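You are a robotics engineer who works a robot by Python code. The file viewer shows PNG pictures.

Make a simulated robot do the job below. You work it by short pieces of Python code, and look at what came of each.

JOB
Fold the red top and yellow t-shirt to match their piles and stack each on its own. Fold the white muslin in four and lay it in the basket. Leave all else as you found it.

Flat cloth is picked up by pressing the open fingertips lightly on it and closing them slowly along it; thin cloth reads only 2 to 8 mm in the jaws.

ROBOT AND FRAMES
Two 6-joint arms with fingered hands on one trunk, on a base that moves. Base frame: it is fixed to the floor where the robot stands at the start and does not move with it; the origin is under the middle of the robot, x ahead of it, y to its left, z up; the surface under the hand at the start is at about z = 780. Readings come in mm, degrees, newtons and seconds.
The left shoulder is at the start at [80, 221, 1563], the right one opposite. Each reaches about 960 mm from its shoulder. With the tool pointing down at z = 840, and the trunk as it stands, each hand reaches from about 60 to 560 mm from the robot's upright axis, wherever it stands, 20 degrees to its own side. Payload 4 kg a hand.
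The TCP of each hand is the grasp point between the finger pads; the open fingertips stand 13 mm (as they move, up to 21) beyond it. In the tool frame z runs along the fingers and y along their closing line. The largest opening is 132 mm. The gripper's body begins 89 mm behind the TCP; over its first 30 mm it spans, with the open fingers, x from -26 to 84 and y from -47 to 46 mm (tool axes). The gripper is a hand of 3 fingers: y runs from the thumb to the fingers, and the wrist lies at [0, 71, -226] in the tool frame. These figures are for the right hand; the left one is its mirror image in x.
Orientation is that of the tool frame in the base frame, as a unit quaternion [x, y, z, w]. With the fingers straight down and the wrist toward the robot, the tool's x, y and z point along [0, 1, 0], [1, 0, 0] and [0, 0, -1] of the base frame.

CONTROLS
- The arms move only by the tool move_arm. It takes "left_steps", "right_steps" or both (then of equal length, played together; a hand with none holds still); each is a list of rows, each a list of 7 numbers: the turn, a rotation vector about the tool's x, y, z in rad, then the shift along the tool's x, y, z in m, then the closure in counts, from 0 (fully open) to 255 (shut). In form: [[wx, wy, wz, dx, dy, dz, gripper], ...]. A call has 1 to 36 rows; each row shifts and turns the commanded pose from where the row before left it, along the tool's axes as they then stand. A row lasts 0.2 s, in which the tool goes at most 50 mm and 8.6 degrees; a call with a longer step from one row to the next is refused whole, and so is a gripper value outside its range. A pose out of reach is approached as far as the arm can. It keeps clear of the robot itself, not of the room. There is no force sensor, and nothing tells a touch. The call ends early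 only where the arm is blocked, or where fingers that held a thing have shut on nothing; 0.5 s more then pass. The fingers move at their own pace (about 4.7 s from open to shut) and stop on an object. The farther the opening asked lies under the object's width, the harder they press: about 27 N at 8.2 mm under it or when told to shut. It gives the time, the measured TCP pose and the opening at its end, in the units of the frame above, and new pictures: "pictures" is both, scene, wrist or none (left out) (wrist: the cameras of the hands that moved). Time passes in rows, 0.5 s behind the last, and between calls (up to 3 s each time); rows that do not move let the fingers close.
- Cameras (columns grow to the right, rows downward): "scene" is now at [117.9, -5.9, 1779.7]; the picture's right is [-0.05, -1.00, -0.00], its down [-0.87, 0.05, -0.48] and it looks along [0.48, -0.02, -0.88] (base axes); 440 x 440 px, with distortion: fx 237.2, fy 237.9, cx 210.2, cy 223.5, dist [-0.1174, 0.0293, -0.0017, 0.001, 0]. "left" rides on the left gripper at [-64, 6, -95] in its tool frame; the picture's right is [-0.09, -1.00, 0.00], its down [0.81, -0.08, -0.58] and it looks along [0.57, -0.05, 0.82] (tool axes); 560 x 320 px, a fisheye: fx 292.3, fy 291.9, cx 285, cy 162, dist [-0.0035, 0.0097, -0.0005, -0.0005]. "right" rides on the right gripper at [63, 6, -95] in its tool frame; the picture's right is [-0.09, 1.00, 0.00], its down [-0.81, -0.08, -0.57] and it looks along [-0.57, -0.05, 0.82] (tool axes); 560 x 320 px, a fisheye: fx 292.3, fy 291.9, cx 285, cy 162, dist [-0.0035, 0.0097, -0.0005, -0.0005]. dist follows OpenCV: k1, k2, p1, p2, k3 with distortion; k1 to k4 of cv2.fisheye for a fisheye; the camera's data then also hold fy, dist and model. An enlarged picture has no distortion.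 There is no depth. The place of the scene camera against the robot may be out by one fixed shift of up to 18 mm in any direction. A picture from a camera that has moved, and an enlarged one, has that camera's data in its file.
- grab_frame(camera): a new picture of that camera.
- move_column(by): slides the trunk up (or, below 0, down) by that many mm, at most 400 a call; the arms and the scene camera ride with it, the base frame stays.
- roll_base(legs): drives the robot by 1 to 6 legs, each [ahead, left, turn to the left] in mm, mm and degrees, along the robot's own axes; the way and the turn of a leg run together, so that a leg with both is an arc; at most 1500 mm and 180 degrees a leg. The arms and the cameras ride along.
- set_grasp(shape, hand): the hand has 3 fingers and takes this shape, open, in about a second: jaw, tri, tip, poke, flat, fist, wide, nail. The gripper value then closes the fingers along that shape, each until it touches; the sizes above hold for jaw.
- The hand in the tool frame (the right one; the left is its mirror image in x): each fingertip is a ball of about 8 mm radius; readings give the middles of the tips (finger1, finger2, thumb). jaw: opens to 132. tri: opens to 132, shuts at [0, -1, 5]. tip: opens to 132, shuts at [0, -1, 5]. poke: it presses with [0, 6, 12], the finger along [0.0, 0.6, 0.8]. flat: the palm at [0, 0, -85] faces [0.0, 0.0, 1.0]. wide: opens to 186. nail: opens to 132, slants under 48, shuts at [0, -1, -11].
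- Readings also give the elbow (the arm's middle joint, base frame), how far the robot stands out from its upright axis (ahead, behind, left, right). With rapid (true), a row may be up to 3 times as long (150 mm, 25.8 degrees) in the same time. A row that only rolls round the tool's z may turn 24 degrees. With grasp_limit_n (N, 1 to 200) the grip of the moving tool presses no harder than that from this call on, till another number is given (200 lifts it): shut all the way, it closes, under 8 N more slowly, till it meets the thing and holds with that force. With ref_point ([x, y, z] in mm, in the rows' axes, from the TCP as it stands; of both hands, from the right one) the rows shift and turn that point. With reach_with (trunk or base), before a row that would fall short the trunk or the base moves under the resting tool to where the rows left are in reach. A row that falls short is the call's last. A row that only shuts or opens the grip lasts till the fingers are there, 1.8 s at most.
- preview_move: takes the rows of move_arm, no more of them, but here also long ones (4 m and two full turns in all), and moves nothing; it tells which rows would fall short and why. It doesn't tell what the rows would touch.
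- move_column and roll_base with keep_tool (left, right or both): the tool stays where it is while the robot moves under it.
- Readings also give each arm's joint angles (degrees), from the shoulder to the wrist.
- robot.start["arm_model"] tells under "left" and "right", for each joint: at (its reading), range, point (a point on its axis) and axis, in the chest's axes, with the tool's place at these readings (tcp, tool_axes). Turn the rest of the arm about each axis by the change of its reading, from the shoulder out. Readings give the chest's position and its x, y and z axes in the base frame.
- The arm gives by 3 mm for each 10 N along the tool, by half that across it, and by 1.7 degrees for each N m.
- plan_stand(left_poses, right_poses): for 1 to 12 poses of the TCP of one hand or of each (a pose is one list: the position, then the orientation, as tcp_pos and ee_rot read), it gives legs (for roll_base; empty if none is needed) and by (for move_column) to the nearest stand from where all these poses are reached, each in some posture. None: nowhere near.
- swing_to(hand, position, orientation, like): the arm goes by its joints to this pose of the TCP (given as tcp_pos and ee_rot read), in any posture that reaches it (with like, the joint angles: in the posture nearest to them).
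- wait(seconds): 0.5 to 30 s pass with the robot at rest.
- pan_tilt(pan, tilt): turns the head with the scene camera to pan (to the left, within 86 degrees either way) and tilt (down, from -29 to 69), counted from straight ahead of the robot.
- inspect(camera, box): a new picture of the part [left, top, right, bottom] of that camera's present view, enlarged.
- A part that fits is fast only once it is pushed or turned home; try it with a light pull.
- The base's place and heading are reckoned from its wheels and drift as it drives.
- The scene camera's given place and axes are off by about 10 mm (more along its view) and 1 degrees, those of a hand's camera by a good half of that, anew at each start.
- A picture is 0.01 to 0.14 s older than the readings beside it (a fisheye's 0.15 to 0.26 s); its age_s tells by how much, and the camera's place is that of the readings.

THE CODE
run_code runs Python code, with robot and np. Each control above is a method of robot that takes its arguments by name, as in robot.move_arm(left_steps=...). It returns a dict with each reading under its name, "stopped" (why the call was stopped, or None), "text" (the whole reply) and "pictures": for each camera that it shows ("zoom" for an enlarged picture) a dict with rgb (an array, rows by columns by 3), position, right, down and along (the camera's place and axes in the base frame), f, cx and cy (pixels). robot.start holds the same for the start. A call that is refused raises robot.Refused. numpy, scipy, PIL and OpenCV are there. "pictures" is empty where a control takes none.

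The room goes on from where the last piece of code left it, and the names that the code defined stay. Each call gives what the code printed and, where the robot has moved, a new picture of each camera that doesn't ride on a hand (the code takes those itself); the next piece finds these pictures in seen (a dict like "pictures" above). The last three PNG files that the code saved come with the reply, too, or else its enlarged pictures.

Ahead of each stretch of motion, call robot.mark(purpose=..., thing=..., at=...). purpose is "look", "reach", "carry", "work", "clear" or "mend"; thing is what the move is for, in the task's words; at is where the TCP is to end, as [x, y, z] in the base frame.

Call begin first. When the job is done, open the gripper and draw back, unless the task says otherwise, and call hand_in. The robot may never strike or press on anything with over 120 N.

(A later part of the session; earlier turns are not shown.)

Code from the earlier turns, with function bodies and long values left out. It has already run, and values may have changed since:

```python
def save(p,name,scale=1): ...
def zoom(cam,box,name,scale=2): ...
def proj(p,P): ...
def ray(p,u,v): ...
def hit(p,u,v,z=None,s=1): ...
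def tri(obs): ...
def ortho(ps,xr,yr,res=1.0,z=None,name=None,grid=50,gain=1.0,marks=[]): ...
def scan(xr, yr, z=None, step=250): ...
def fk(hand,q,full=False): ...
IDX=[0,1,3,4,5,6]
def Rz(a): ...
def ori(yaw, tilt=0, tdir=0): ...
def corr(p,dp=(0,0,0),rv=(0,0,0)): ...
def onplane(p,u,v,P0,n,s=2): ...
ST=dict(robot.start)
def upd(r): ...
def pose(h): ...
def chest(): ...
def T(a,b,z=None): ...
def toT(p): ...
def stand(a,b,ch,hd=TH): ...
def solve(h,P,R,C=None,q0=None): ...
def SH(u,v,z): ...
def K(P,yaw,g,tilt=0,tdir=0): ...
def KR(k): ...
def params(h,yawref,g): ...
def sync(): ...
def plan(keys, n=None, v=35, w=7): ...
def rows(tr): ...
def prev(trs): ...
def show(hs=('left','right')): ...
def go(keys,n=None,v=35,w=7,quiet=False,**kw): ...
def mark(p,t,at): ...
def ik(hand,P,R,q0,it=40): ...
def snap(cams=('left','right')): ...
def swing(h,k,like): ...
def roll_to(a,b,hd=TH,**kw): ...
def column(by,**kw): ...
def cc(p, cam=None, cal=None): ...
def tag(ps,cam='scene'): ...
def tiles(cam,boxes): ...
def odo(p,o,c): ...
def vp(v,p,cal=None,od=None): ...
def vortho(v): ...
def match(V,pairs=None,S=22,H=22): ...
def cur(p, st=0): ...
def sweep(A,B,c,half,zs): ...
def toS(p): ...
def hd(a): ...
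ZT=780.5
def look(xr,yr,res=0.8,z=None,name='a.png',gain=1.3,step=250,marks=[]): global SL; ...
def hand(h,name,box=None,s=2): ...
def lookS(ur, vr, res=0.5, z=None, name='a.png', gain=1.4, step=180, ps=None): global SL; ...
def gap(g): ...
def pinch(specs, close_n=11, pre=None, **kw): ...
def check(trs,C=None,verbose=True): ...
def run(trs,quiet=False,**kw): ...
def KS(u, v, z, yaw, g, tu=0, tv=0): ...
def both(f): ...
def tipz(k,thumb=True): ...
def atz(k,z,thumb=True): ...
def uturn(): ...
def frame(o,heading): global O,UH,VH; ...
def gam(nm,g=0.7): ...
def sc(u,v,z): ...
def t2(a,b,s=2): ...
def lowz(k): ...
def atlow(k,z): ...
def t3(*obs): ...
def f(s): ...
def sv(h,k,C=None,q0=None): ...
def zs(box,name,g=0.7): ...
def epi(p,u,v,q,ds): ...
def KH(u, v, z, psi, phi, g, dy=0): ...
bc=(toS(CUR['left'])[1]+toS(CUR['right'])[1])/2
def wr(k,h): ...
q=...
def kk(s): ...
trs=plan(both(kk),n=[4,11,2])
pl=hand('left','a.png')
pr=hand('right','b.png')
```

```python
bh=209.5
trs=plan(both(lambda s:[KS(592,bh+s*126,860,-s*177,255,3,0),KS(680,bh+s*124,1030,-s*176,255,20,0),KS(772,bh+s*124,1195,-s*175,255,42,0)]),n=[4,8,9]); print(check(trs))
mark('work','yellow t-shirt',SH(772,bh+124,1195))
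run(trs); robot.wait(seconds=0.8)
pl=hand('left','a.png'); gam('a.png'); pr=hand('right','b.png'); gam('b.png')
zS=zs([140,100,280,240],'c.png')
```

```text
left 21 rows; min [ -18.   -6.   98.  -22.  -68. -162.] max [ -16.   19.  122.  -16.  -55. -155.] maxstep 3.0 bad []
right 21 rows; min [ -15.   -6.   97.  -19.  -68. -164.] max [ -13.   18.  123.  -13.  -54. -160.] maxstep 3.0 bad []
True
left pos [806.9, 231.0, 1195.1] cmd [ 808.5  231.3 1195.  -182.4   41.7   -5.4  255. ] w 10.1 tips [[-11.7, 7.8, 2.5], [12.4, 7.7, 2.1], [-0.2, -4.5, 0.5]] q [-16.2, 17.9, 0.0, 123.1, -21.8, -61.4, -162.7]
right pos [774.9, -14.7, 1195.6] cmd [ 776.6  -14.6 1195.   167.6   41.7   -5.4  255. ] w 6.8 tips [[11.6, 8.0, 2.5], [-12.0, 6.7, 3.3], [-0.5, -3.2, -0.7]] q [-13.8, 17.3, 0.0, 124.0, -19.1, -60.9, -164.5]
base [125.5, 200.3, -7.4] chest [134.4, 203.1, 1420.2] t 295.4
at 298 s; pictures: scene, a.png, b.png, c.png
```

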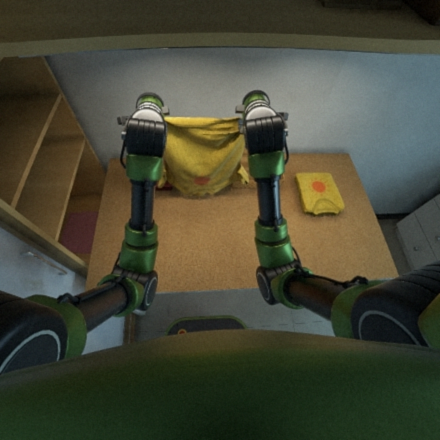

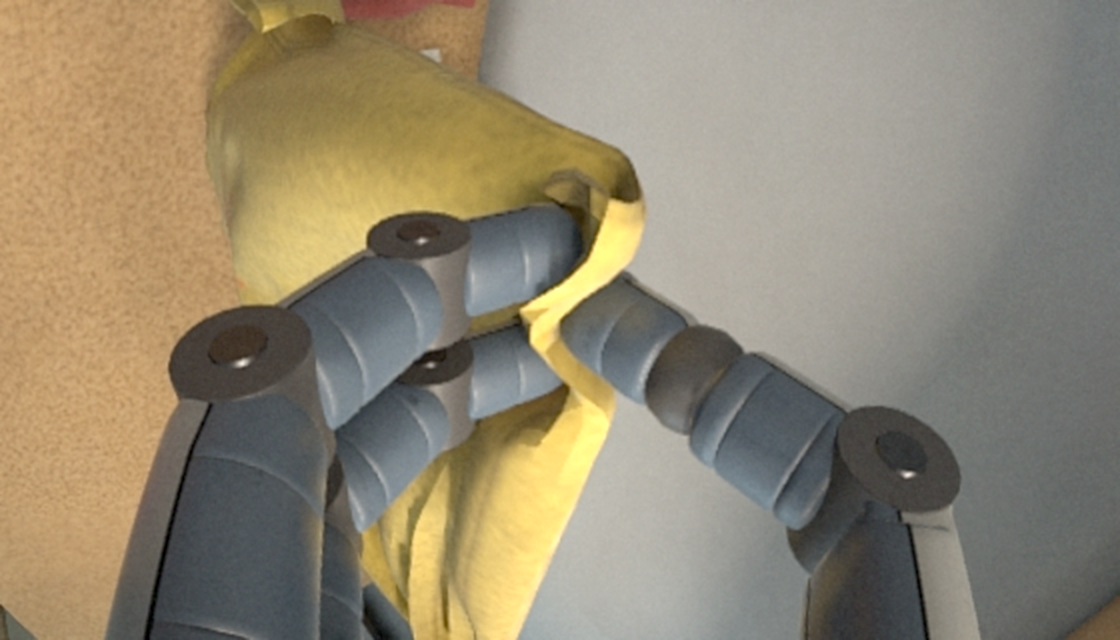

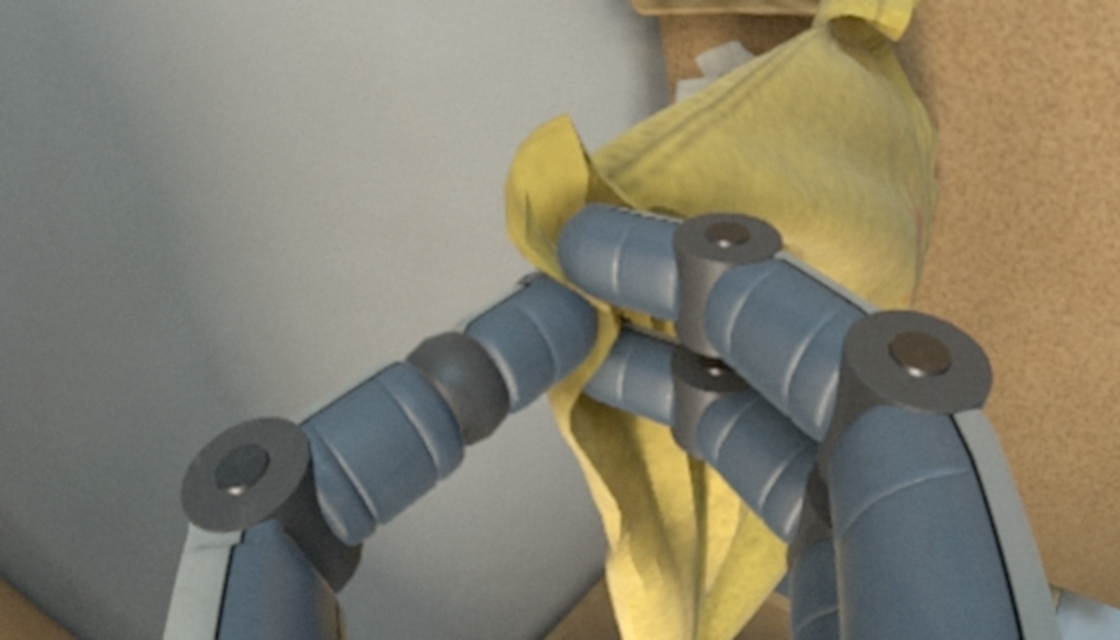

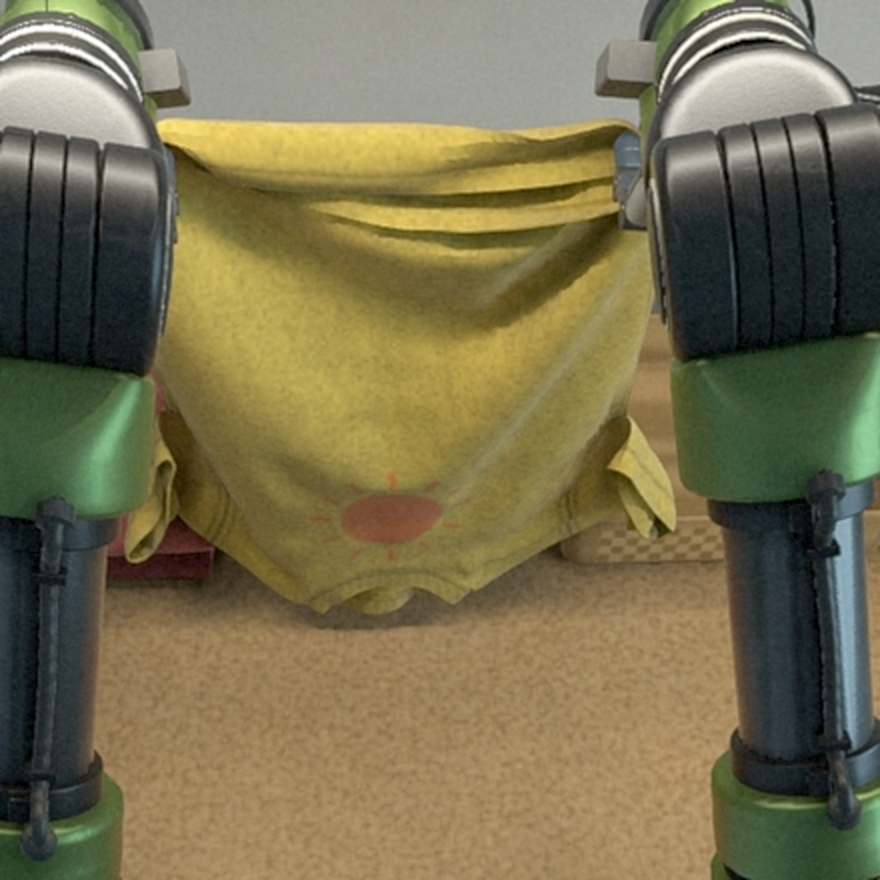

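```python
for nm,(u,v) in dict(tipL=(323,613),tipR=(455,604),back=(380,614),slL=(135,562),slR=(660,538),shadow=(380,630)).items():
    print(nm,[(z,toS(hit(zS,u,v,z,2)).tolist()) for z in (782,800,820,850,880)])
for p,(u,v) in ((pl,(208,120)),(pl,(245,5)),(pr,(937,140)),(pr,(920,220))):
    print([(z,toS(hit(p,u,v,z,2)).tolist()) for z in (790,820,850,880)])
zS2=zs([155,175,255,215],'a.png',0.6)
```

```text
tipL [(782, [787.8, 266.3]), (800, [775.5, 265.3]), (820, [761.7, 264.3]), (850, [741.1, 262.8]), (880, [720.5, 261.3])]
tipR [(782, [791.8, 169.5]), (800, [779.3, 170.6]), (820, [765.5, 171.8]), (850, [744.8, 173.7]), (880, [724.1, 175.5])]
back [(782, [785.2, 224.7]), (800, [772.9, 224.7]), (820, [759.3, 224.7]), (850, [738.7, 224.5]), (880, [718.3, 224.5])]
slL [(782, [839.1, 405.0]), (800, [825.7, 401.3]), (820, [810.8, 397.0]), (850, [788.4, 390.8]), (880, [766.1, 384.5])]
slR [(782, [845.6, 11.5]), (800, [832.0, 15.9]), (820, [816.9, 20.7]), (850, [794.4, 28.0]), (880, [771.8, 35.3])]
shadow [(782, [771.2, 225.2]), (800, [759.2, 225.1]), (820, [745.9, 225.0]), (850, [725.9, 225.0]), (880, [705.9, 224.9])]
[(790, [773.4, 252.9]), (820, [768.5, 262.1]), (850, [763.7, 271.2]), (880, [758.9, 280.4])]
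[(790, [803.9, 340.1]), (820, [797.1, 343.5]), (850, [790.3, 347.1]), (880, [783.5, 350.5])]
[(790, [772.4, 184.3]), (820, [768.1, 174.1]), (850, [763.7, 163.8]), (880, [759.2, 153.6])]
[(790, [780.4, 257.0]), (820, [775.5, 242.0]), (850, [770.6, 226.9]), (880, [765.7, 212.0])]
at 298 s; pictures: a.png
```

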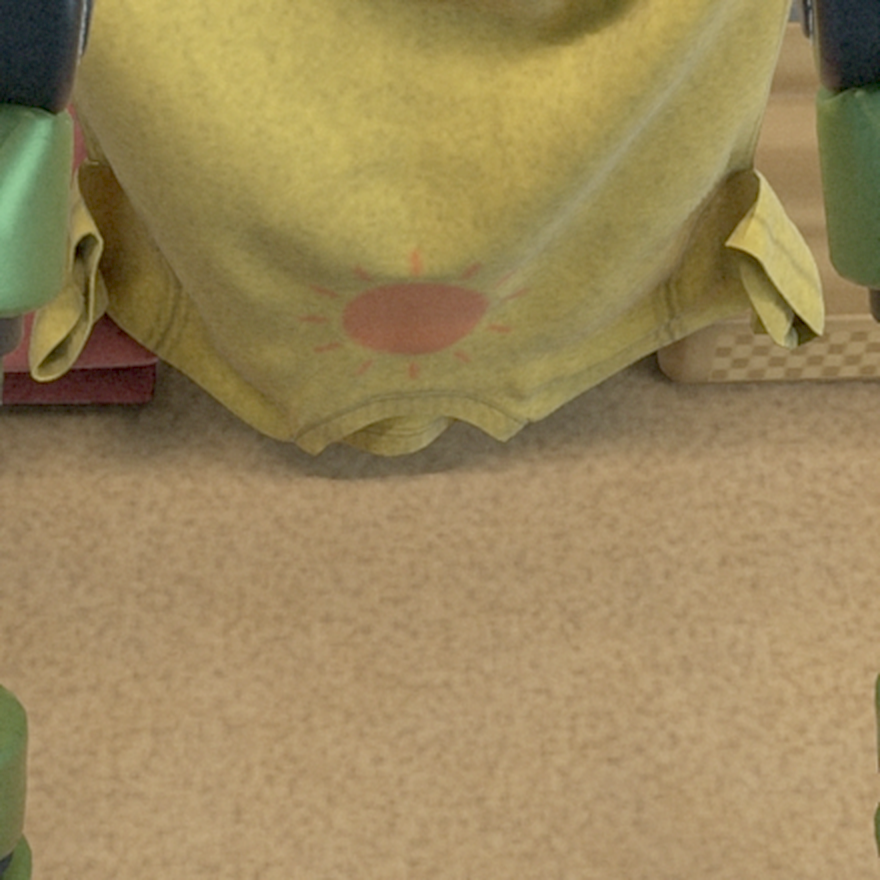

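```python
bh=212
P=[(812,1214,46),(768,1180,41),(668,1116,30),(572,1038,19),(462,910,6),(418,828,0),(410,801,0)]
trs=plan(both(lambda s:[KS(a,bh+s*127,z,-s*176,255,l,0) for a,z,l in P]),n=[4,4,5,5,7,4,3]); print(check(trs))
mark('work','yellow t-shirt',SH(410,bh+127,801))
run(trs)
lookS((320,900),(-80,500),res=0.6,name='c.png',z=ZT+4)
pl=hand('left','a.png'); gam('a.png'); pr=hand('right','b.png'); gam('b.png')
```

```text
left 32 rows; min [ -34.  -29.  116.  -28.  -74. -164.] max [ -14.   22.  137.  -21.  -55. -133.] maxstep 3.0 bad []
right 32 rows; min [ -30.  -31.  117.  -26.  -73. -165.] max [ -12.   22.  138.  -18.  -55. -138.] maxstep 3.0 bad []
True
left pos [450.0, 283.8, 800.8] cmd [ 450.2  283.4  801.  -183.4    0.     0.   255. ] w 10.1 tips [[-11.7, 7.8, 2.5], [12.4, 7.7, 2.1], [-0.2, -4.5, 0.5]] q [-34.2, -29.9, 0.0, 117.9, -28.3, -57.8, -132.8]
right pos [416.6, 31.3, 801.0] cmd [417.5  31.5 801.  168.6   0.    0.  255. ] w 6.8 tips [[11.6, 8.0, 2.5], [-12.0, 6.7, 3.3], [-0.5, -3.2, -0.7]] q [-30.7, -31.1, 0.0, 118.5, -26.4, -55.4, -136.3]
base [125.5, 200.3, -7.4] chest [131.2, 203.7, 1420.2] t 305.8
at 306 s; pictures: scene, c.png, a.png, b.png
```

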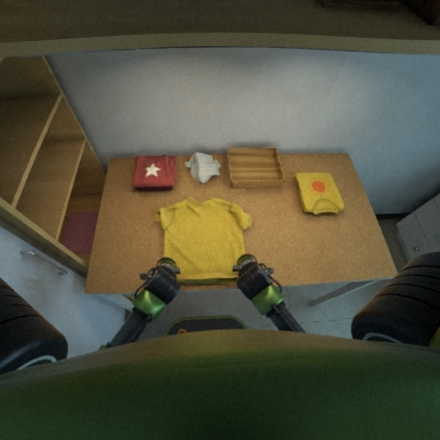

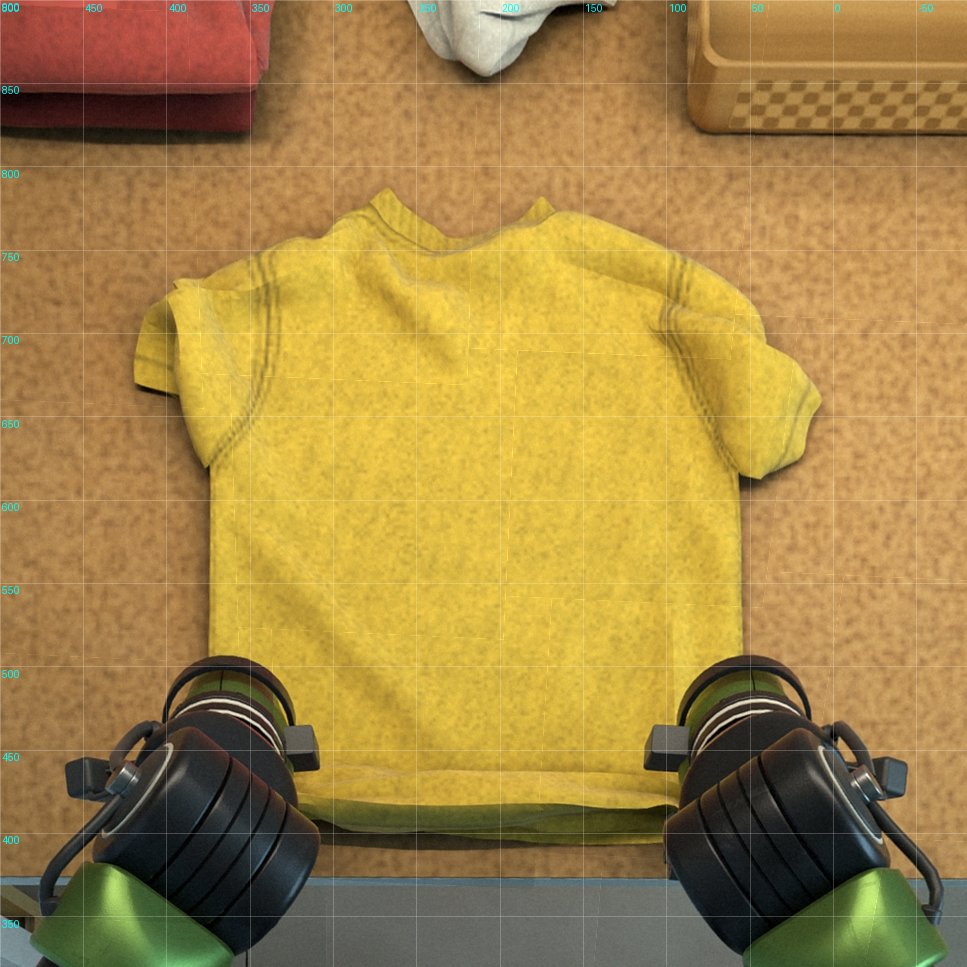

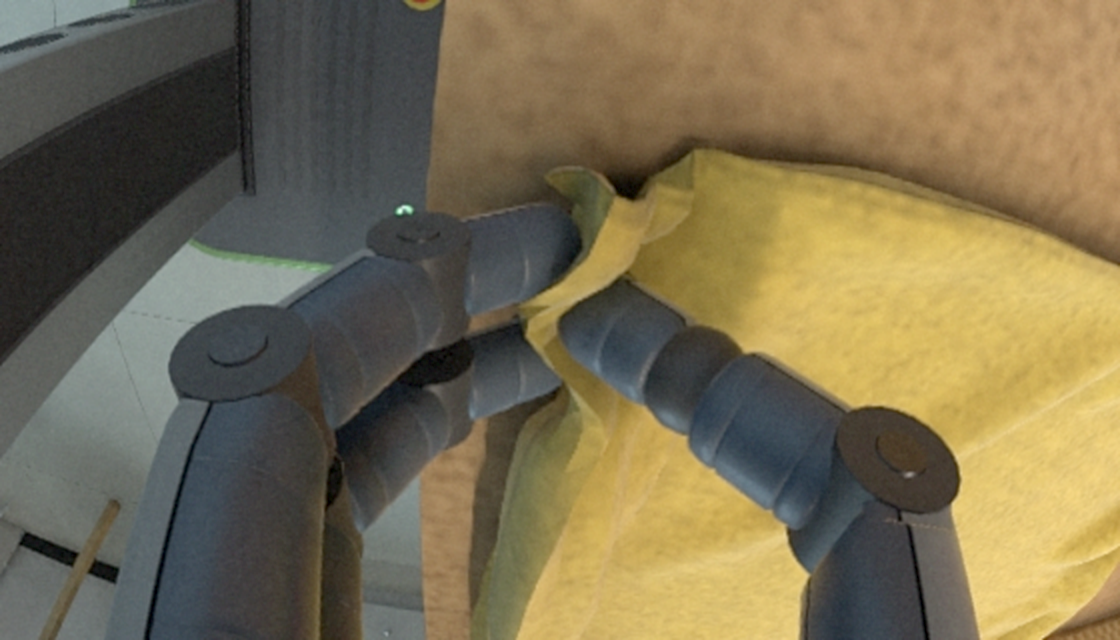

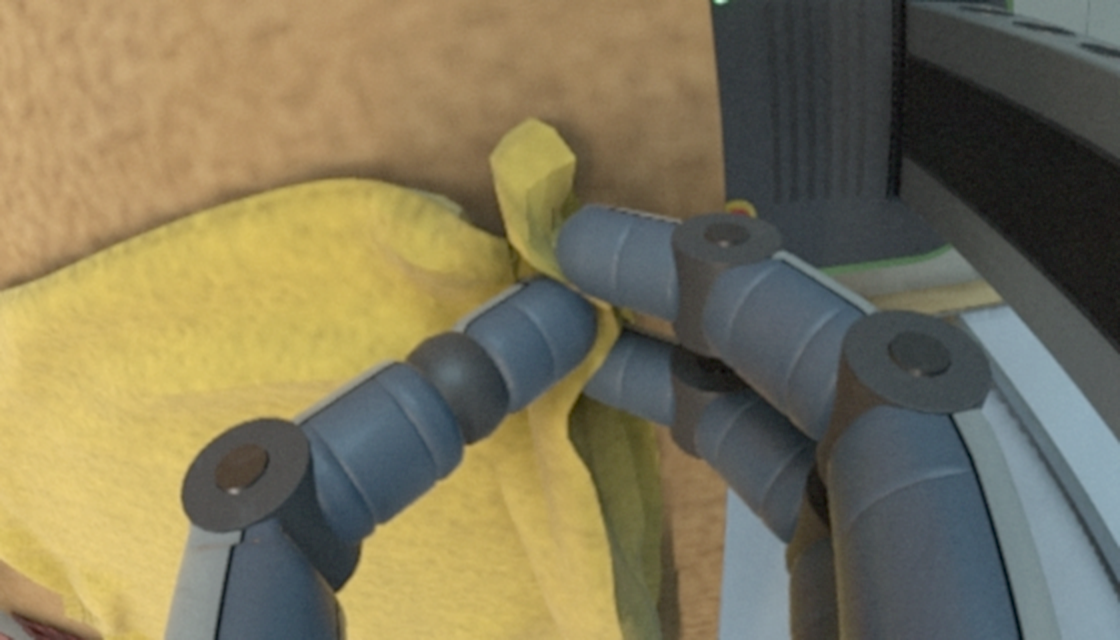

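```python
mark('clear','yellow t-shirt',SH(378,bh+130,830))
trs=plan(both(lambda s:[KS(407,bh+s*127,801,-s*176,212,0,0),KS(378,bh+s*128,801,-s*174,200,0,0),KS(372,bh+s*135,832,-s*168,195,0,0)]),n=[5,3,2]); print(check(trs)); run(trs,quiet=True)
mark('reach','yellow t-shirt',SH(648,38,795))
kl=[KS(520,395,870,-135,185,0,0),KS(680,408,855,-92,176,0,0)]
kr=[KS(510,35,870,128,185,0,0),KS(645,30,855,80,176,2,0)]
trs=plan({'left':kl,'right':kr},v=30); print(check(trs)); run(trs)
pl=hand('left','a.png'); gam('a.png'); pr=hand('right','b.png'); gam('b.png')
lookS((320,900),(-80,500),res=0.6,name='c.png',z=ZT+4)
```

```text
left 10 rows; min [ -41.  -34.  117.  -34.  -69. -134.] max [ -34.  -29.  125.  -28.  -58. -120.] maxstep 4.0 bad []
right 10 rows; min [ -37.  -36.  118.  -32.  -65. -138.] max [ -30.  -30.  126.  -25.  -56. -124.] maxstep 4.0 bad []
True
left 13 rows; min [ -41.  -34.   76.  -41. -101. -125.] max [-12.  20. 125. -32. -68. -87.] maxstep 7.0 bad []
right 13 rows; min [ -37.  -36.   82.  -41. -109. -124.] max [-12.  16. 126. -32. -65. -77.] maxstep 6.0 bad []
True
left pos [727.1, 317.1, 855.1] cmd [726.9 317.  855.  -99.4   0.    0.  176. ] w 39.0 tips [[-12.3, 28.0, 6.5], [11.8, 28.8, 5.6], [-0.5, -28.6, 3.6]] q [-11.7, 18.9, 0.0, 78.1, -40.4, -101.6, -87.0]
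right pos [643.0, -53.7, 855.2] cmd [643.5 -53.3 855.   72.6   2.   -0.3 176. ] w 38.6 tips [[12.0, 28.4, 5.6], [-11.8, 28.7, 5.9], [-0.8, -29.2, 4.2]] q [-12.5, 14.4, 0.0, 84.7, -39.7, -109.5, -76.8]
base [125.5, 200.3, -7.4] chest [134.6, 203.2, 1420.2] t 312.9
at 313 s; pictures: scene, a.png, b.png, c.png
```

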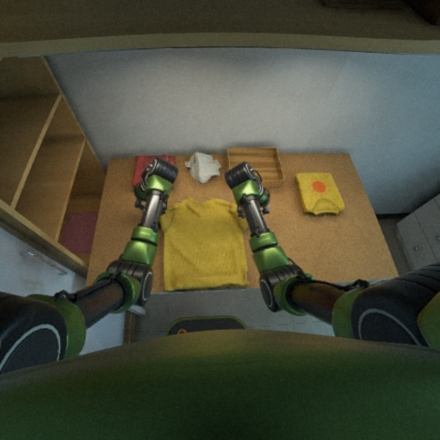

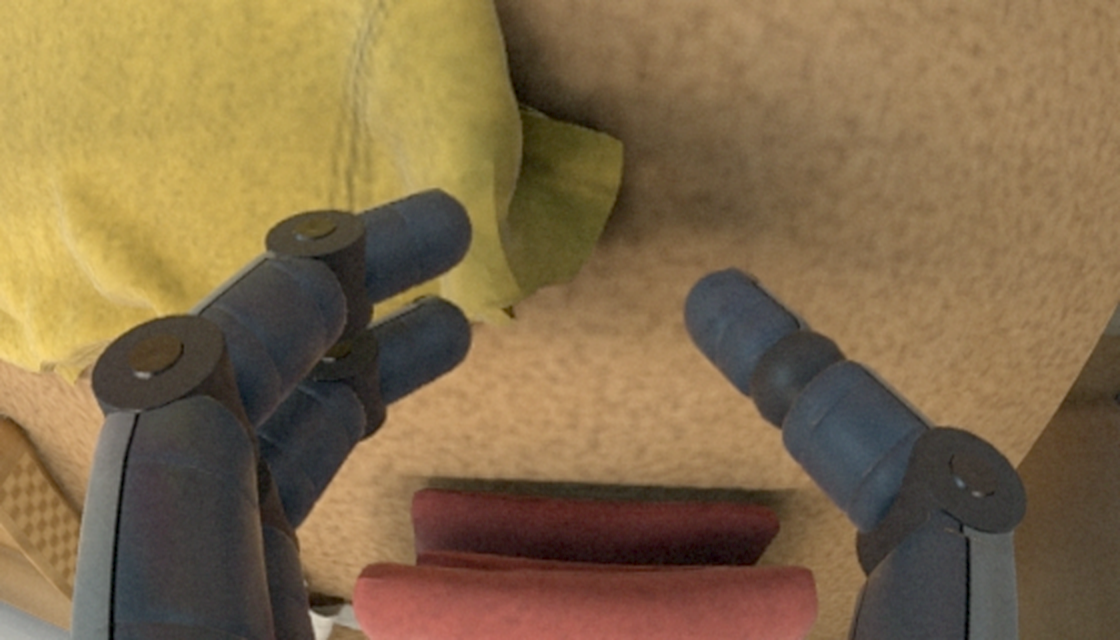

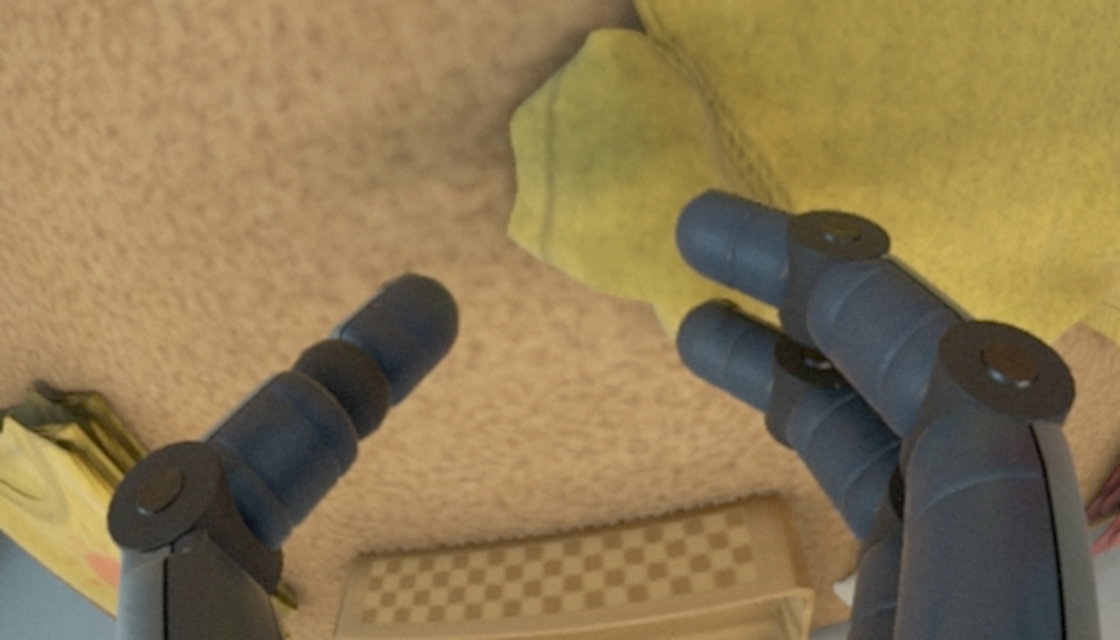

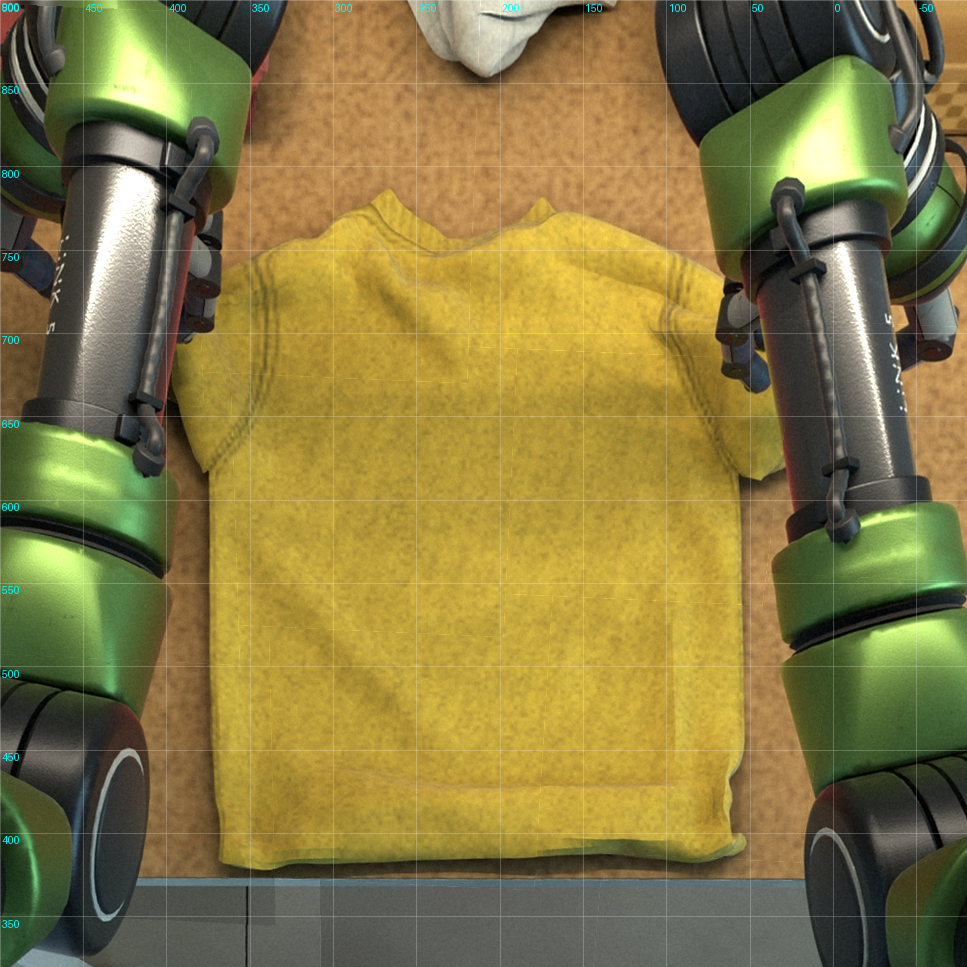

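```python
s0=SL[0]
print('R far corner',t3((pr,508,233),sc(660,7,785)))
print('R near corner',t3((pr,510,125),sc(629,17,785)))
print('R armpit',t3((pr,590,31),sc(613,43,785)))
print('L near corner',t3((pl,622,141),sc(670,420,785)))
print('L far',t3((pl,570,280),sc(712,412,785)))
print('L fold tip',t3((pl,514,318),sc(733,393,785)))
for u,v in [(495,0),(515,90),(522,150),(507,230)]: print([toS(hit(pl,u,v,z,2)).tolist() for z in (785,795,805)])
hand('left','a.png',box=[200,10,350,170]); gam('a.png',0.55)
hand('right','b.png',box=[240,5,390,165]); gam('b.png',0.7)
```

```text
R far corner (array([681.3,  -2.9]), np.float64(745.8), [0.0, 0.0])
R near corner (array([630.4,  17.4]), np.float64(782.8), [1.0, 1.0])
R armpit (array([609.1,  45.6]), np.float64(794.4), [0.9, 0.9])
L near corner (array([664.9, 419.3]), np.float64(793.8), [1.2, 1.2])
L far (array([705.2, 409.4]), np.float64(798.3), [0.8, 0.8])
L fold tip (array([732.1, 392.9]), np.float64(784.3), [1.4, 1.4])
[[629.2, 384.5], [628.5, 385.6], [627.8, 386.7]]
[[654.1, 390.8], [651.8, 391.5], [649.6, 392.2]]
[[671.6, 393.4], [668.2, 393.9], [664.9, 394.4]]
[[697.4, 389.7], [692.4, 390.4], [687.4, 391.2]]
at 313 s; pictures: a.png, b.png
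```

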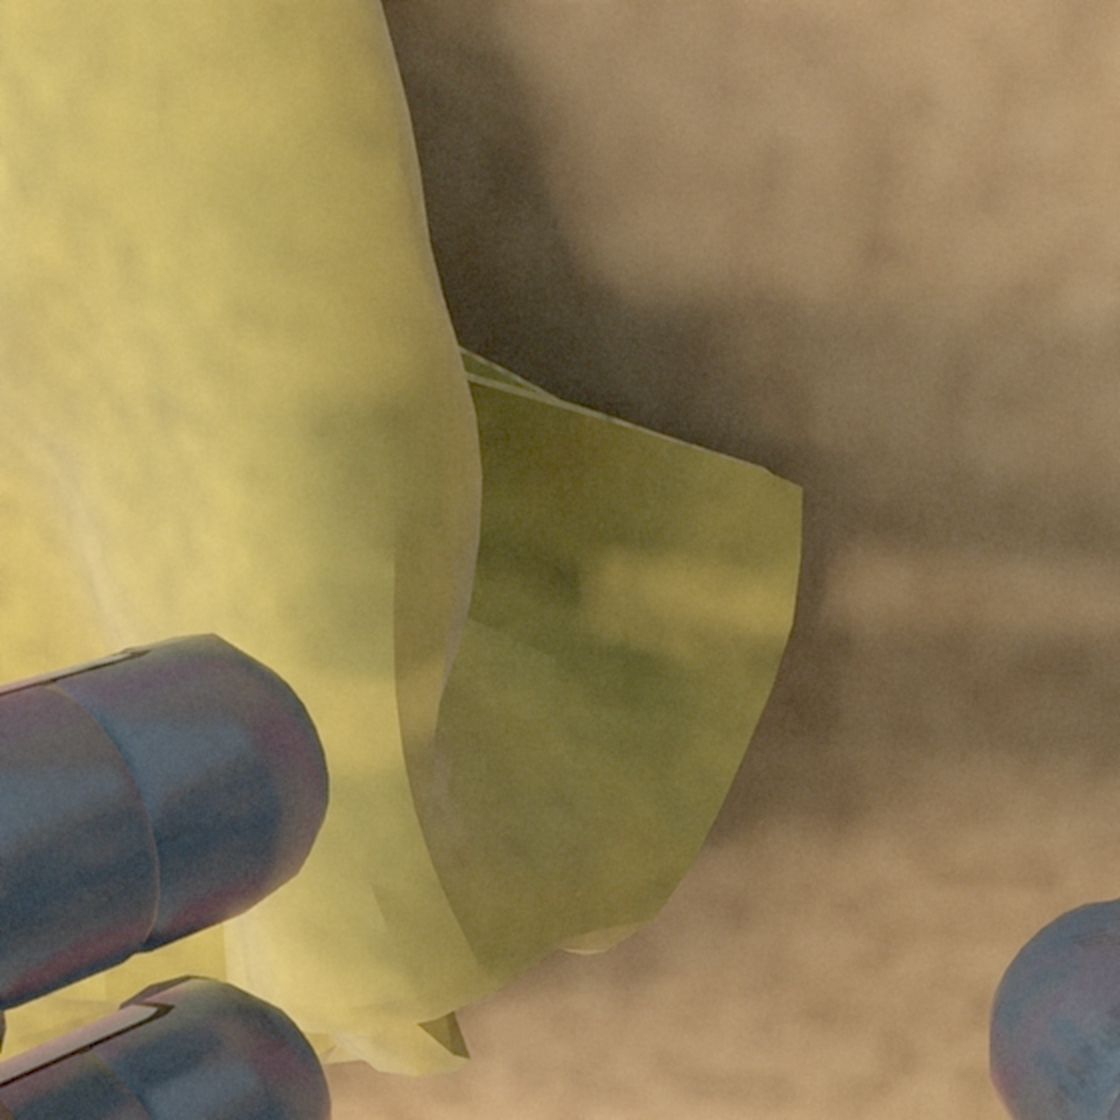

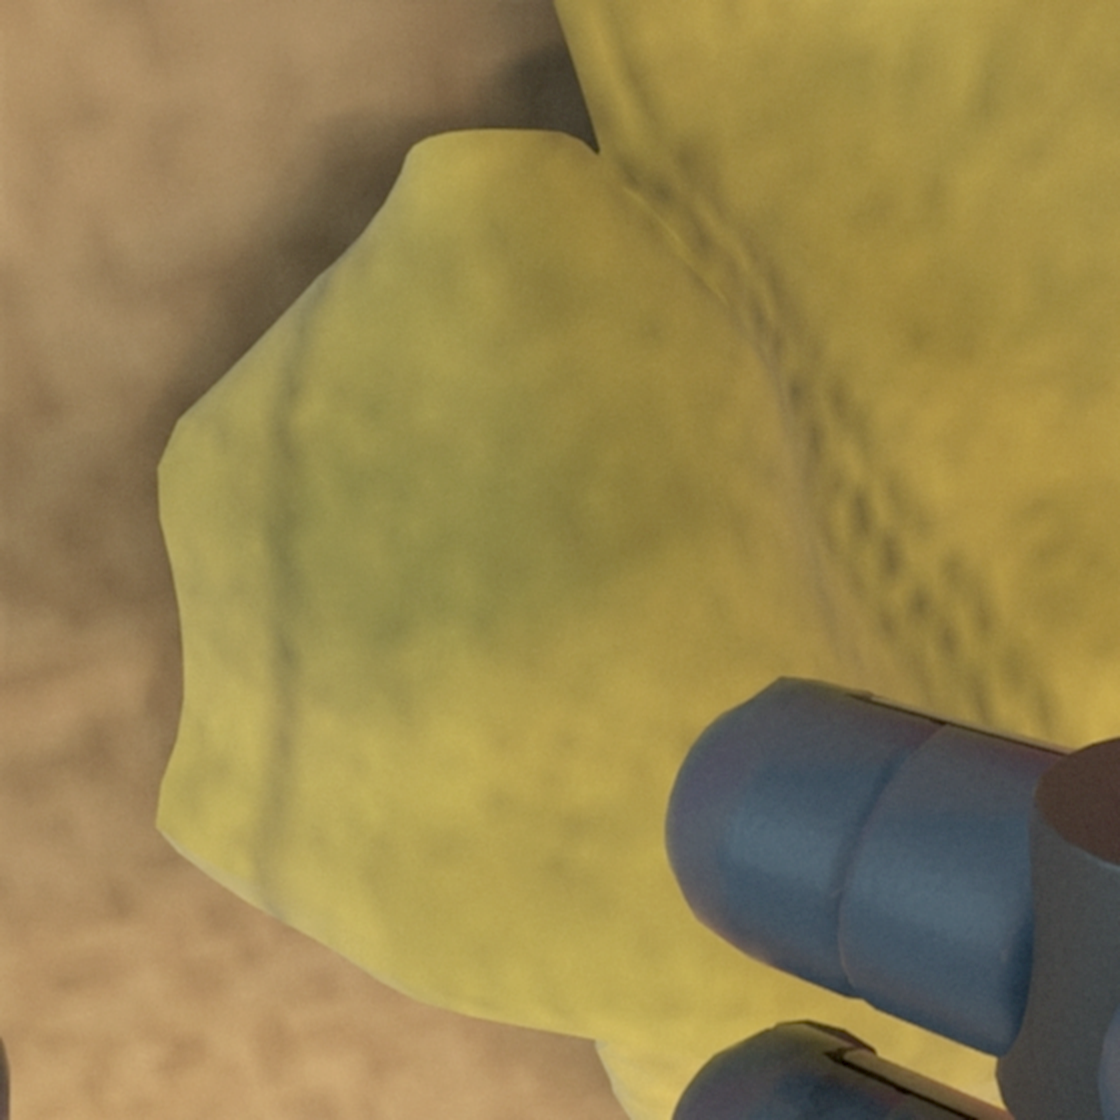

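```python
def pk(fu,fv,yaw,g0,zt,tu=0,tv=0,end=8.):
    # fingers (mid) stay at (fu,fv); returns start and end poses
    d=np.array([np.cos(np.radians(yaw)),np.sin(np.radians(yaw))]); F=np.array([fu,fv])
    p0=F-d*(gap(g0)/2+8); p1=F-d*end
    return atz(KS(*p0,793,yaw,g0,tu,tv),zt),atz(KS(*p1,793,yaw,255,tu,tv),zt+0.2)
l0,l1=pk(686,399,-92,210,780.6); r0,r1=pk(651,48,78,203,780.3)
print(toS(l0),toS(l1),toS(r0),toS(r1),tipz(l0,False),tipz(r0,False))
up=lambda k,d: k+np.array([0,0,d,0,0,0,0])
trs=plan({'left':[up(l0,26),l0,l1,l1],'right':[up(r0,26),r0,r1,r1]},n=[3,3,8,2]); print(check(trs))
mark('reach','yellow t-shirt',r1)
run(trs)
pl=hand('left','a.png'); gam('a.png'); pr=hand('right','b.png'); gam('b.png')
```

```text
[686.7 418.6] [686.3 407. ] [646.5  27. ] [649.3  40.2] 779.8000000000001 779.5
left 16 rows; min [ -12.   20.   63.  -40. -101.  -87.] max [-10.  22.  77. -39. -92. -79.] maxstep 3.0 bad []
right 16 rows; min [ -13.   15.   68.  -39. -109.  -77.] max [ -12.   19.   83.  -37. -102.  -68.] maxstep 4.0 bad []
True
left pos [733.7, 315.3, 793.4] cmd [733.  315.2 793.  -99.4   0.    0.  255. ] w 6.5 tips [[-11.6, 3.1, 0.8], [12.4, 2.9, 0.7], [-0.2, 0.3, -2.4]] q [-11.6, 21.1, 0.0, 64.5, -39.5, -92.7, -79.7]
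right pos [649.6, -44.5, 793.7] cmd [649.1 -43.8 792.7  70.6   0.    0.  255. ] w 11.2 tips [[12.1, 6.5, 1.6], [-12.0, 6.4, 2.9], [-0.2, -6.3, -0.8]] q [-13.2, 17.9, 0.0, 69.3, -36.9, -103.4, -68.3]
base [125.5, 200.3, -7.4] chest [134.1, 203.1, 1420.2] t 317.3
at 317 s; pictures: scene, a.png, b.png
```

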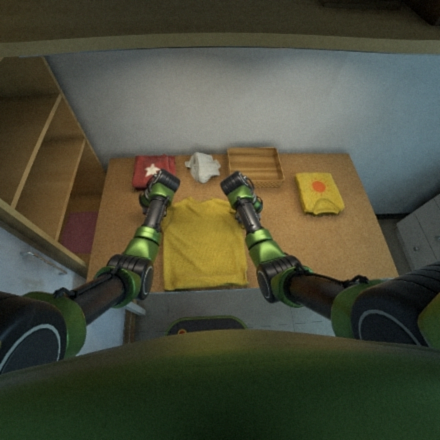

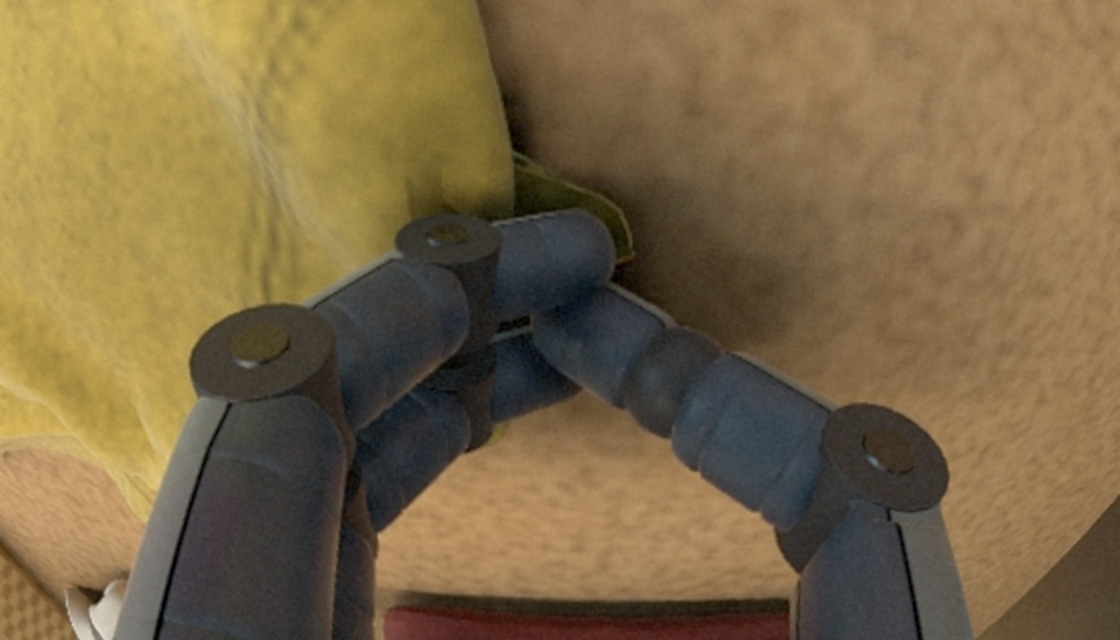

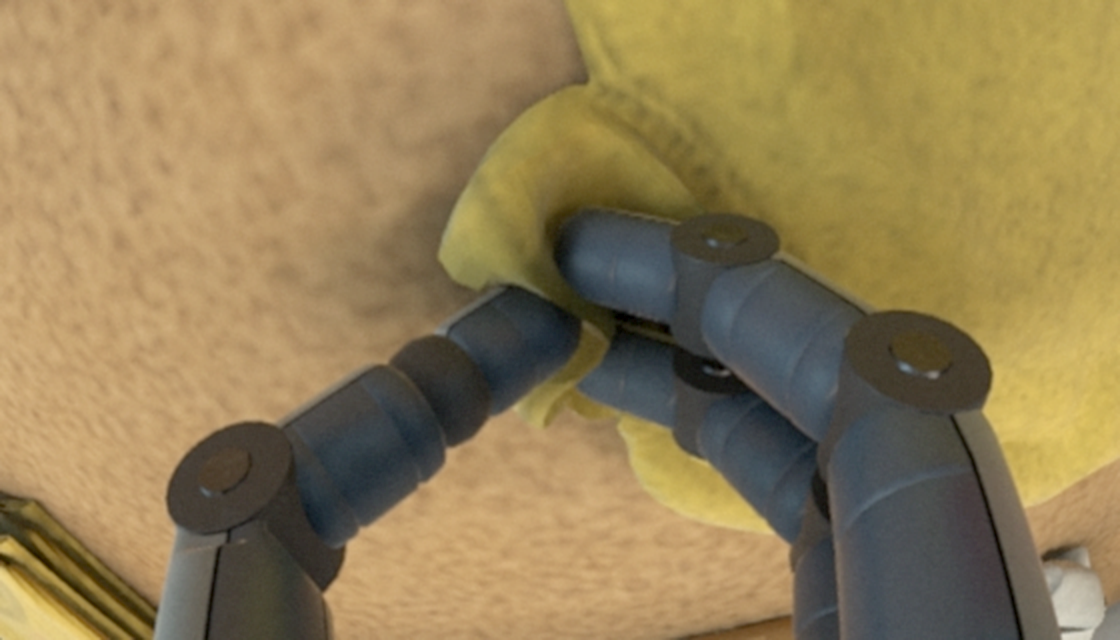

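```python
kr=[KS(650,52,835,80,255,2,6),KS(650,115,872,84,255,4,16),KS(650,172,850,87,255,4,24),KS(650,200,816,88,255,3,27)]
kl=[KS(686,408,815,-92,240,0,0),KS(684,404,835,-94,205,0,0),KS(682,400,840,-96,180,0,0),KS(682,398,840,-96,178,0,0)]
trs=plan({'left':kl,'right':kr},n=[3,4,4,3]); print(check(trs))
mark('work','yellow t-shirt',kr[-1])
run(trs)
pl=hand('left','a.png'); gam('a.png'); pr=hand('right','b.png'); gam('b.png')
lookS((320,900),(-80,500),res=0.6,name='c.png',z=ZT+6)
```

```text
left 14 rows; min [-13.  19.  63. -40. -97. -87.] max [-12.  22.  74. -39. -92. -79.] maxstep 2.0 bad []
right 14 rows; min [ -20.   15.   68.  -37. -108.  -76.] max [-12.  19.  88. -13. -95. -68.] maxstep 5.0 bad []
True
left pos [727.8, 306.7, 840.3] cmd [ 727.6  306.8  840.  -103.4    0.     0.   178. ] w 39.7 tips [[-12.0, 28.0, 5.1], [12.5, 26.8, 4.1], [0.0, -28.8, 3.9]] q [-12.8, 18.9, 0.0, 75.7, -40.1, -98.0, -87.7]
right pos [670.3, 114.9, 815.2] cmd [670.3 114.6 816.   80.6   6.5  26.4 255. ] w 10.4 tips [[12.2, 7.6, 3.5], [-12.6, 6.5, 2.5], [-0.2, -6.3, -0.8]] q [-19.9, 16.0, 0.0, 77.0, -13.0, -96.0, -68.3]
base [125.5, 200.3, -7.4] chest [134.7, 203.4, 1420.2] t 321.3
at 321 s; pictures: scene, a.png, b.png, c.png
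```

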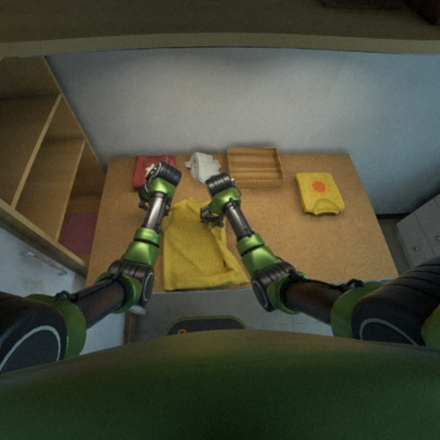

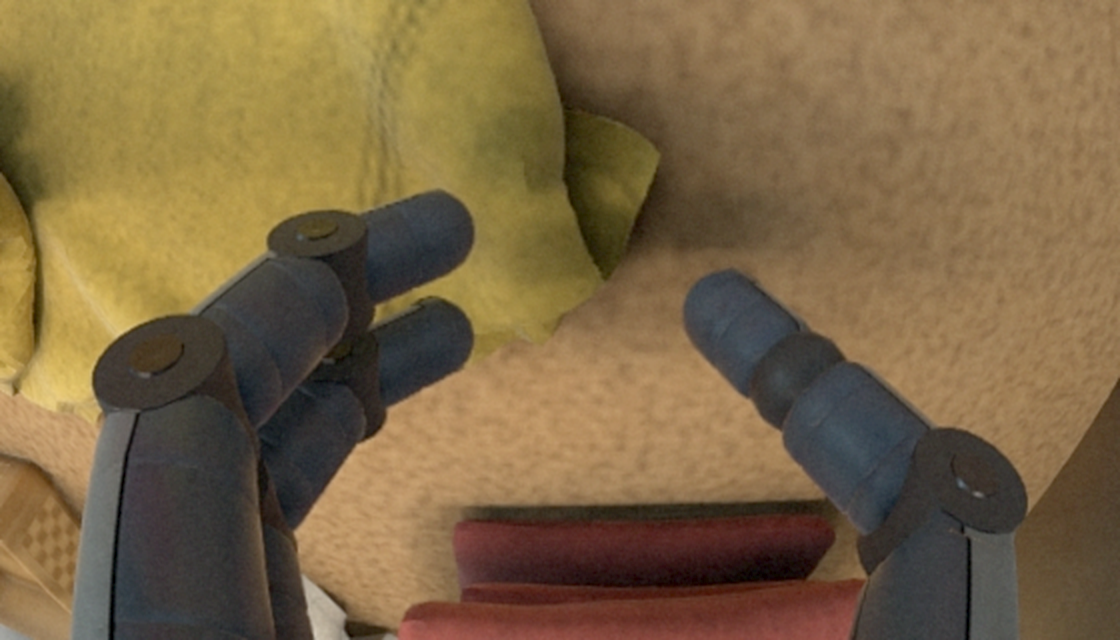

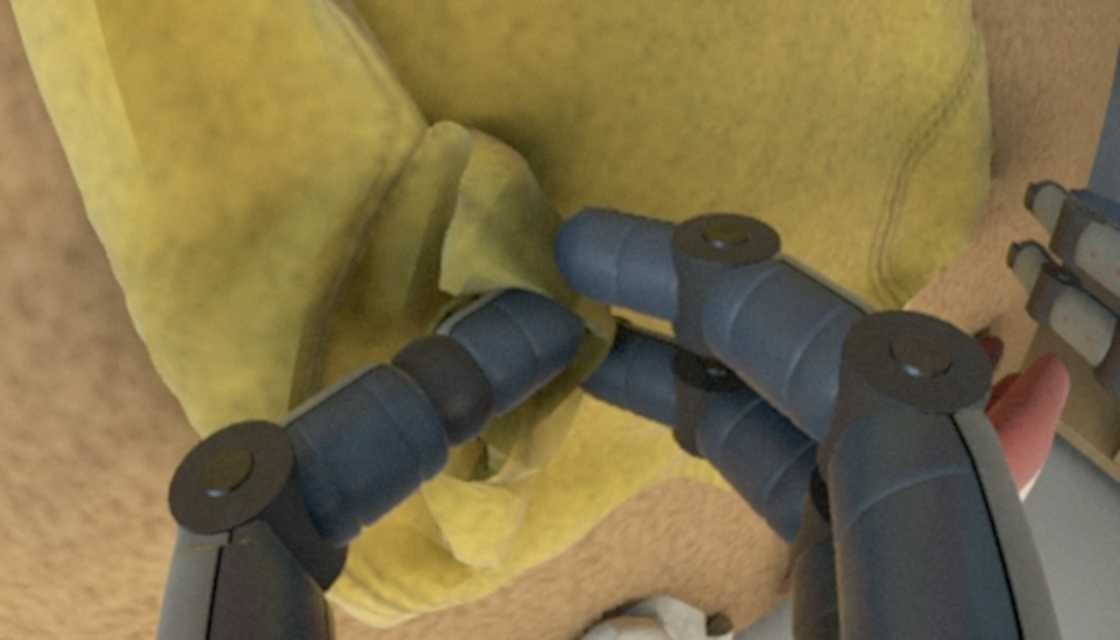

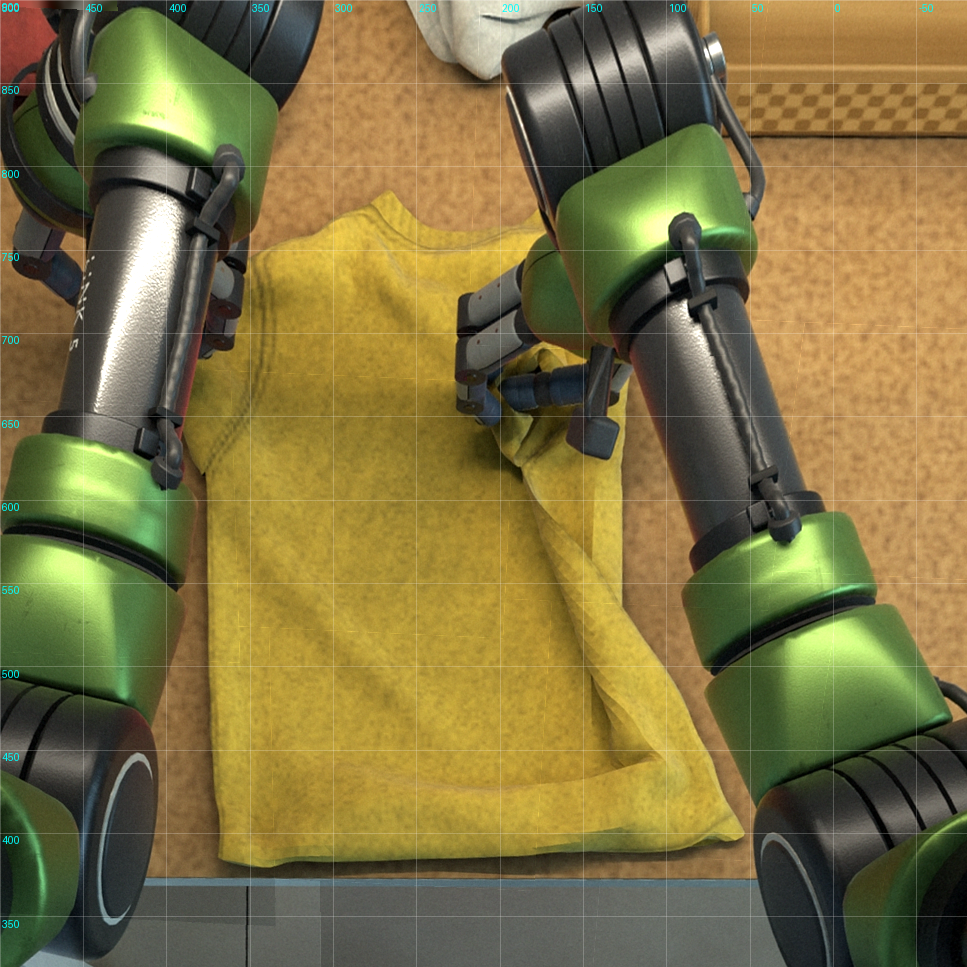

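```python
for u,v in [(15,0),(90,215),(165,385),(200,438),(330,595),(385,626),(500,580),(430,125)]: print((u,v),[toS(hit(pr,u,v,z,2)).tolist() for z in (788,800)])
for u,v in [(661,155),(608,278),(555,340),(565,110),(563,180),(530,0)]: print((u,v),[toS(hit(pl,u,v,z,2)).tolist() for z in (786,796)])
```

```text
(15, 0) [[570.0, 128.5], [572.1, 133.4]]
(90, 215) [[610.1, 126.4], [607.5, 131.6]]
(165, 385) [[648.3, 121.8], [641.3, 127.5]]
(200, 438) [[664.1, 121.1], [655.3, 127.0]]
(330, 595) [[737.2, 119.8], [719.9, 125.8]]
(385, 626) [[767.2, 126.3], [746.5, 131.4]]
(500, 580) [[770.1, 169.8], [749.0, 169.9]]
(430, 125) [[618.9, 190.7], [615.3, 188.3]]
(661, 155) [[668.4, 420.6], [665.0, 418.9]]
(608, 278) [[705.6, 408.0], [699.6, 407.2]]
(555, 340) [[727.6, 392.5], [720.1, 392.8]]
(565, 110) [[656.7, 396.0], [654.1, 395.9]]
(563, 180) [[675.6, 395.4], [671.8, 395.4]]
(530, 0) [[628.8, 387.9], [628.2, 388.4]]
at 321 s; pictures: none, as the robot has not moved
```

```python
l0,l1=pk(683,365,-94,188,780.0)
print(toS(l0),toS(l1))
kl=[up(l0,24),l0,0.5*(l0+l1),l1,l1]
kr=[KS(650,209,810,88,255,3,27),KS(650,219,815,88,212,3,25),KS(649,250,816,88,205,3,20),KS(620,215,862,90,195,3,14),KS(590,175,870,92,190,3,10)]
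trs=plan({'left':kl,'right':kr},n=[2,4,4,5,2]); print(check(trs))
wl=[toS(wr(k,'left')) for k in trs['left']]; wrr=[toS(wr(k,'right')) for k in trs['right']]
print(np.round(np.linalg.norm(np.array(wl)-np.array(wrr),axis=1)))
```

```text
[684.8 390.3] [683.6 373. ]
left 17 rows; min [-15.  20.  62. -40. -98. -87.] max [-13.  22.  74. -39. -92. -78.] maxstep 3.0 bad []
right 17 rows; min [ -28.   10.   69.  -31. -112.  -73.] max [-19.  22.  94. -13. -94. -61.] maxstep 5.0 bad []
True
[170. 162. 155. 152. 148. 143. 138. 126. 109.  93.  82.  78.  79.  84.  92. 102. 121. 141.]
at 321 s; pictures: none, as the robot has not moved
```

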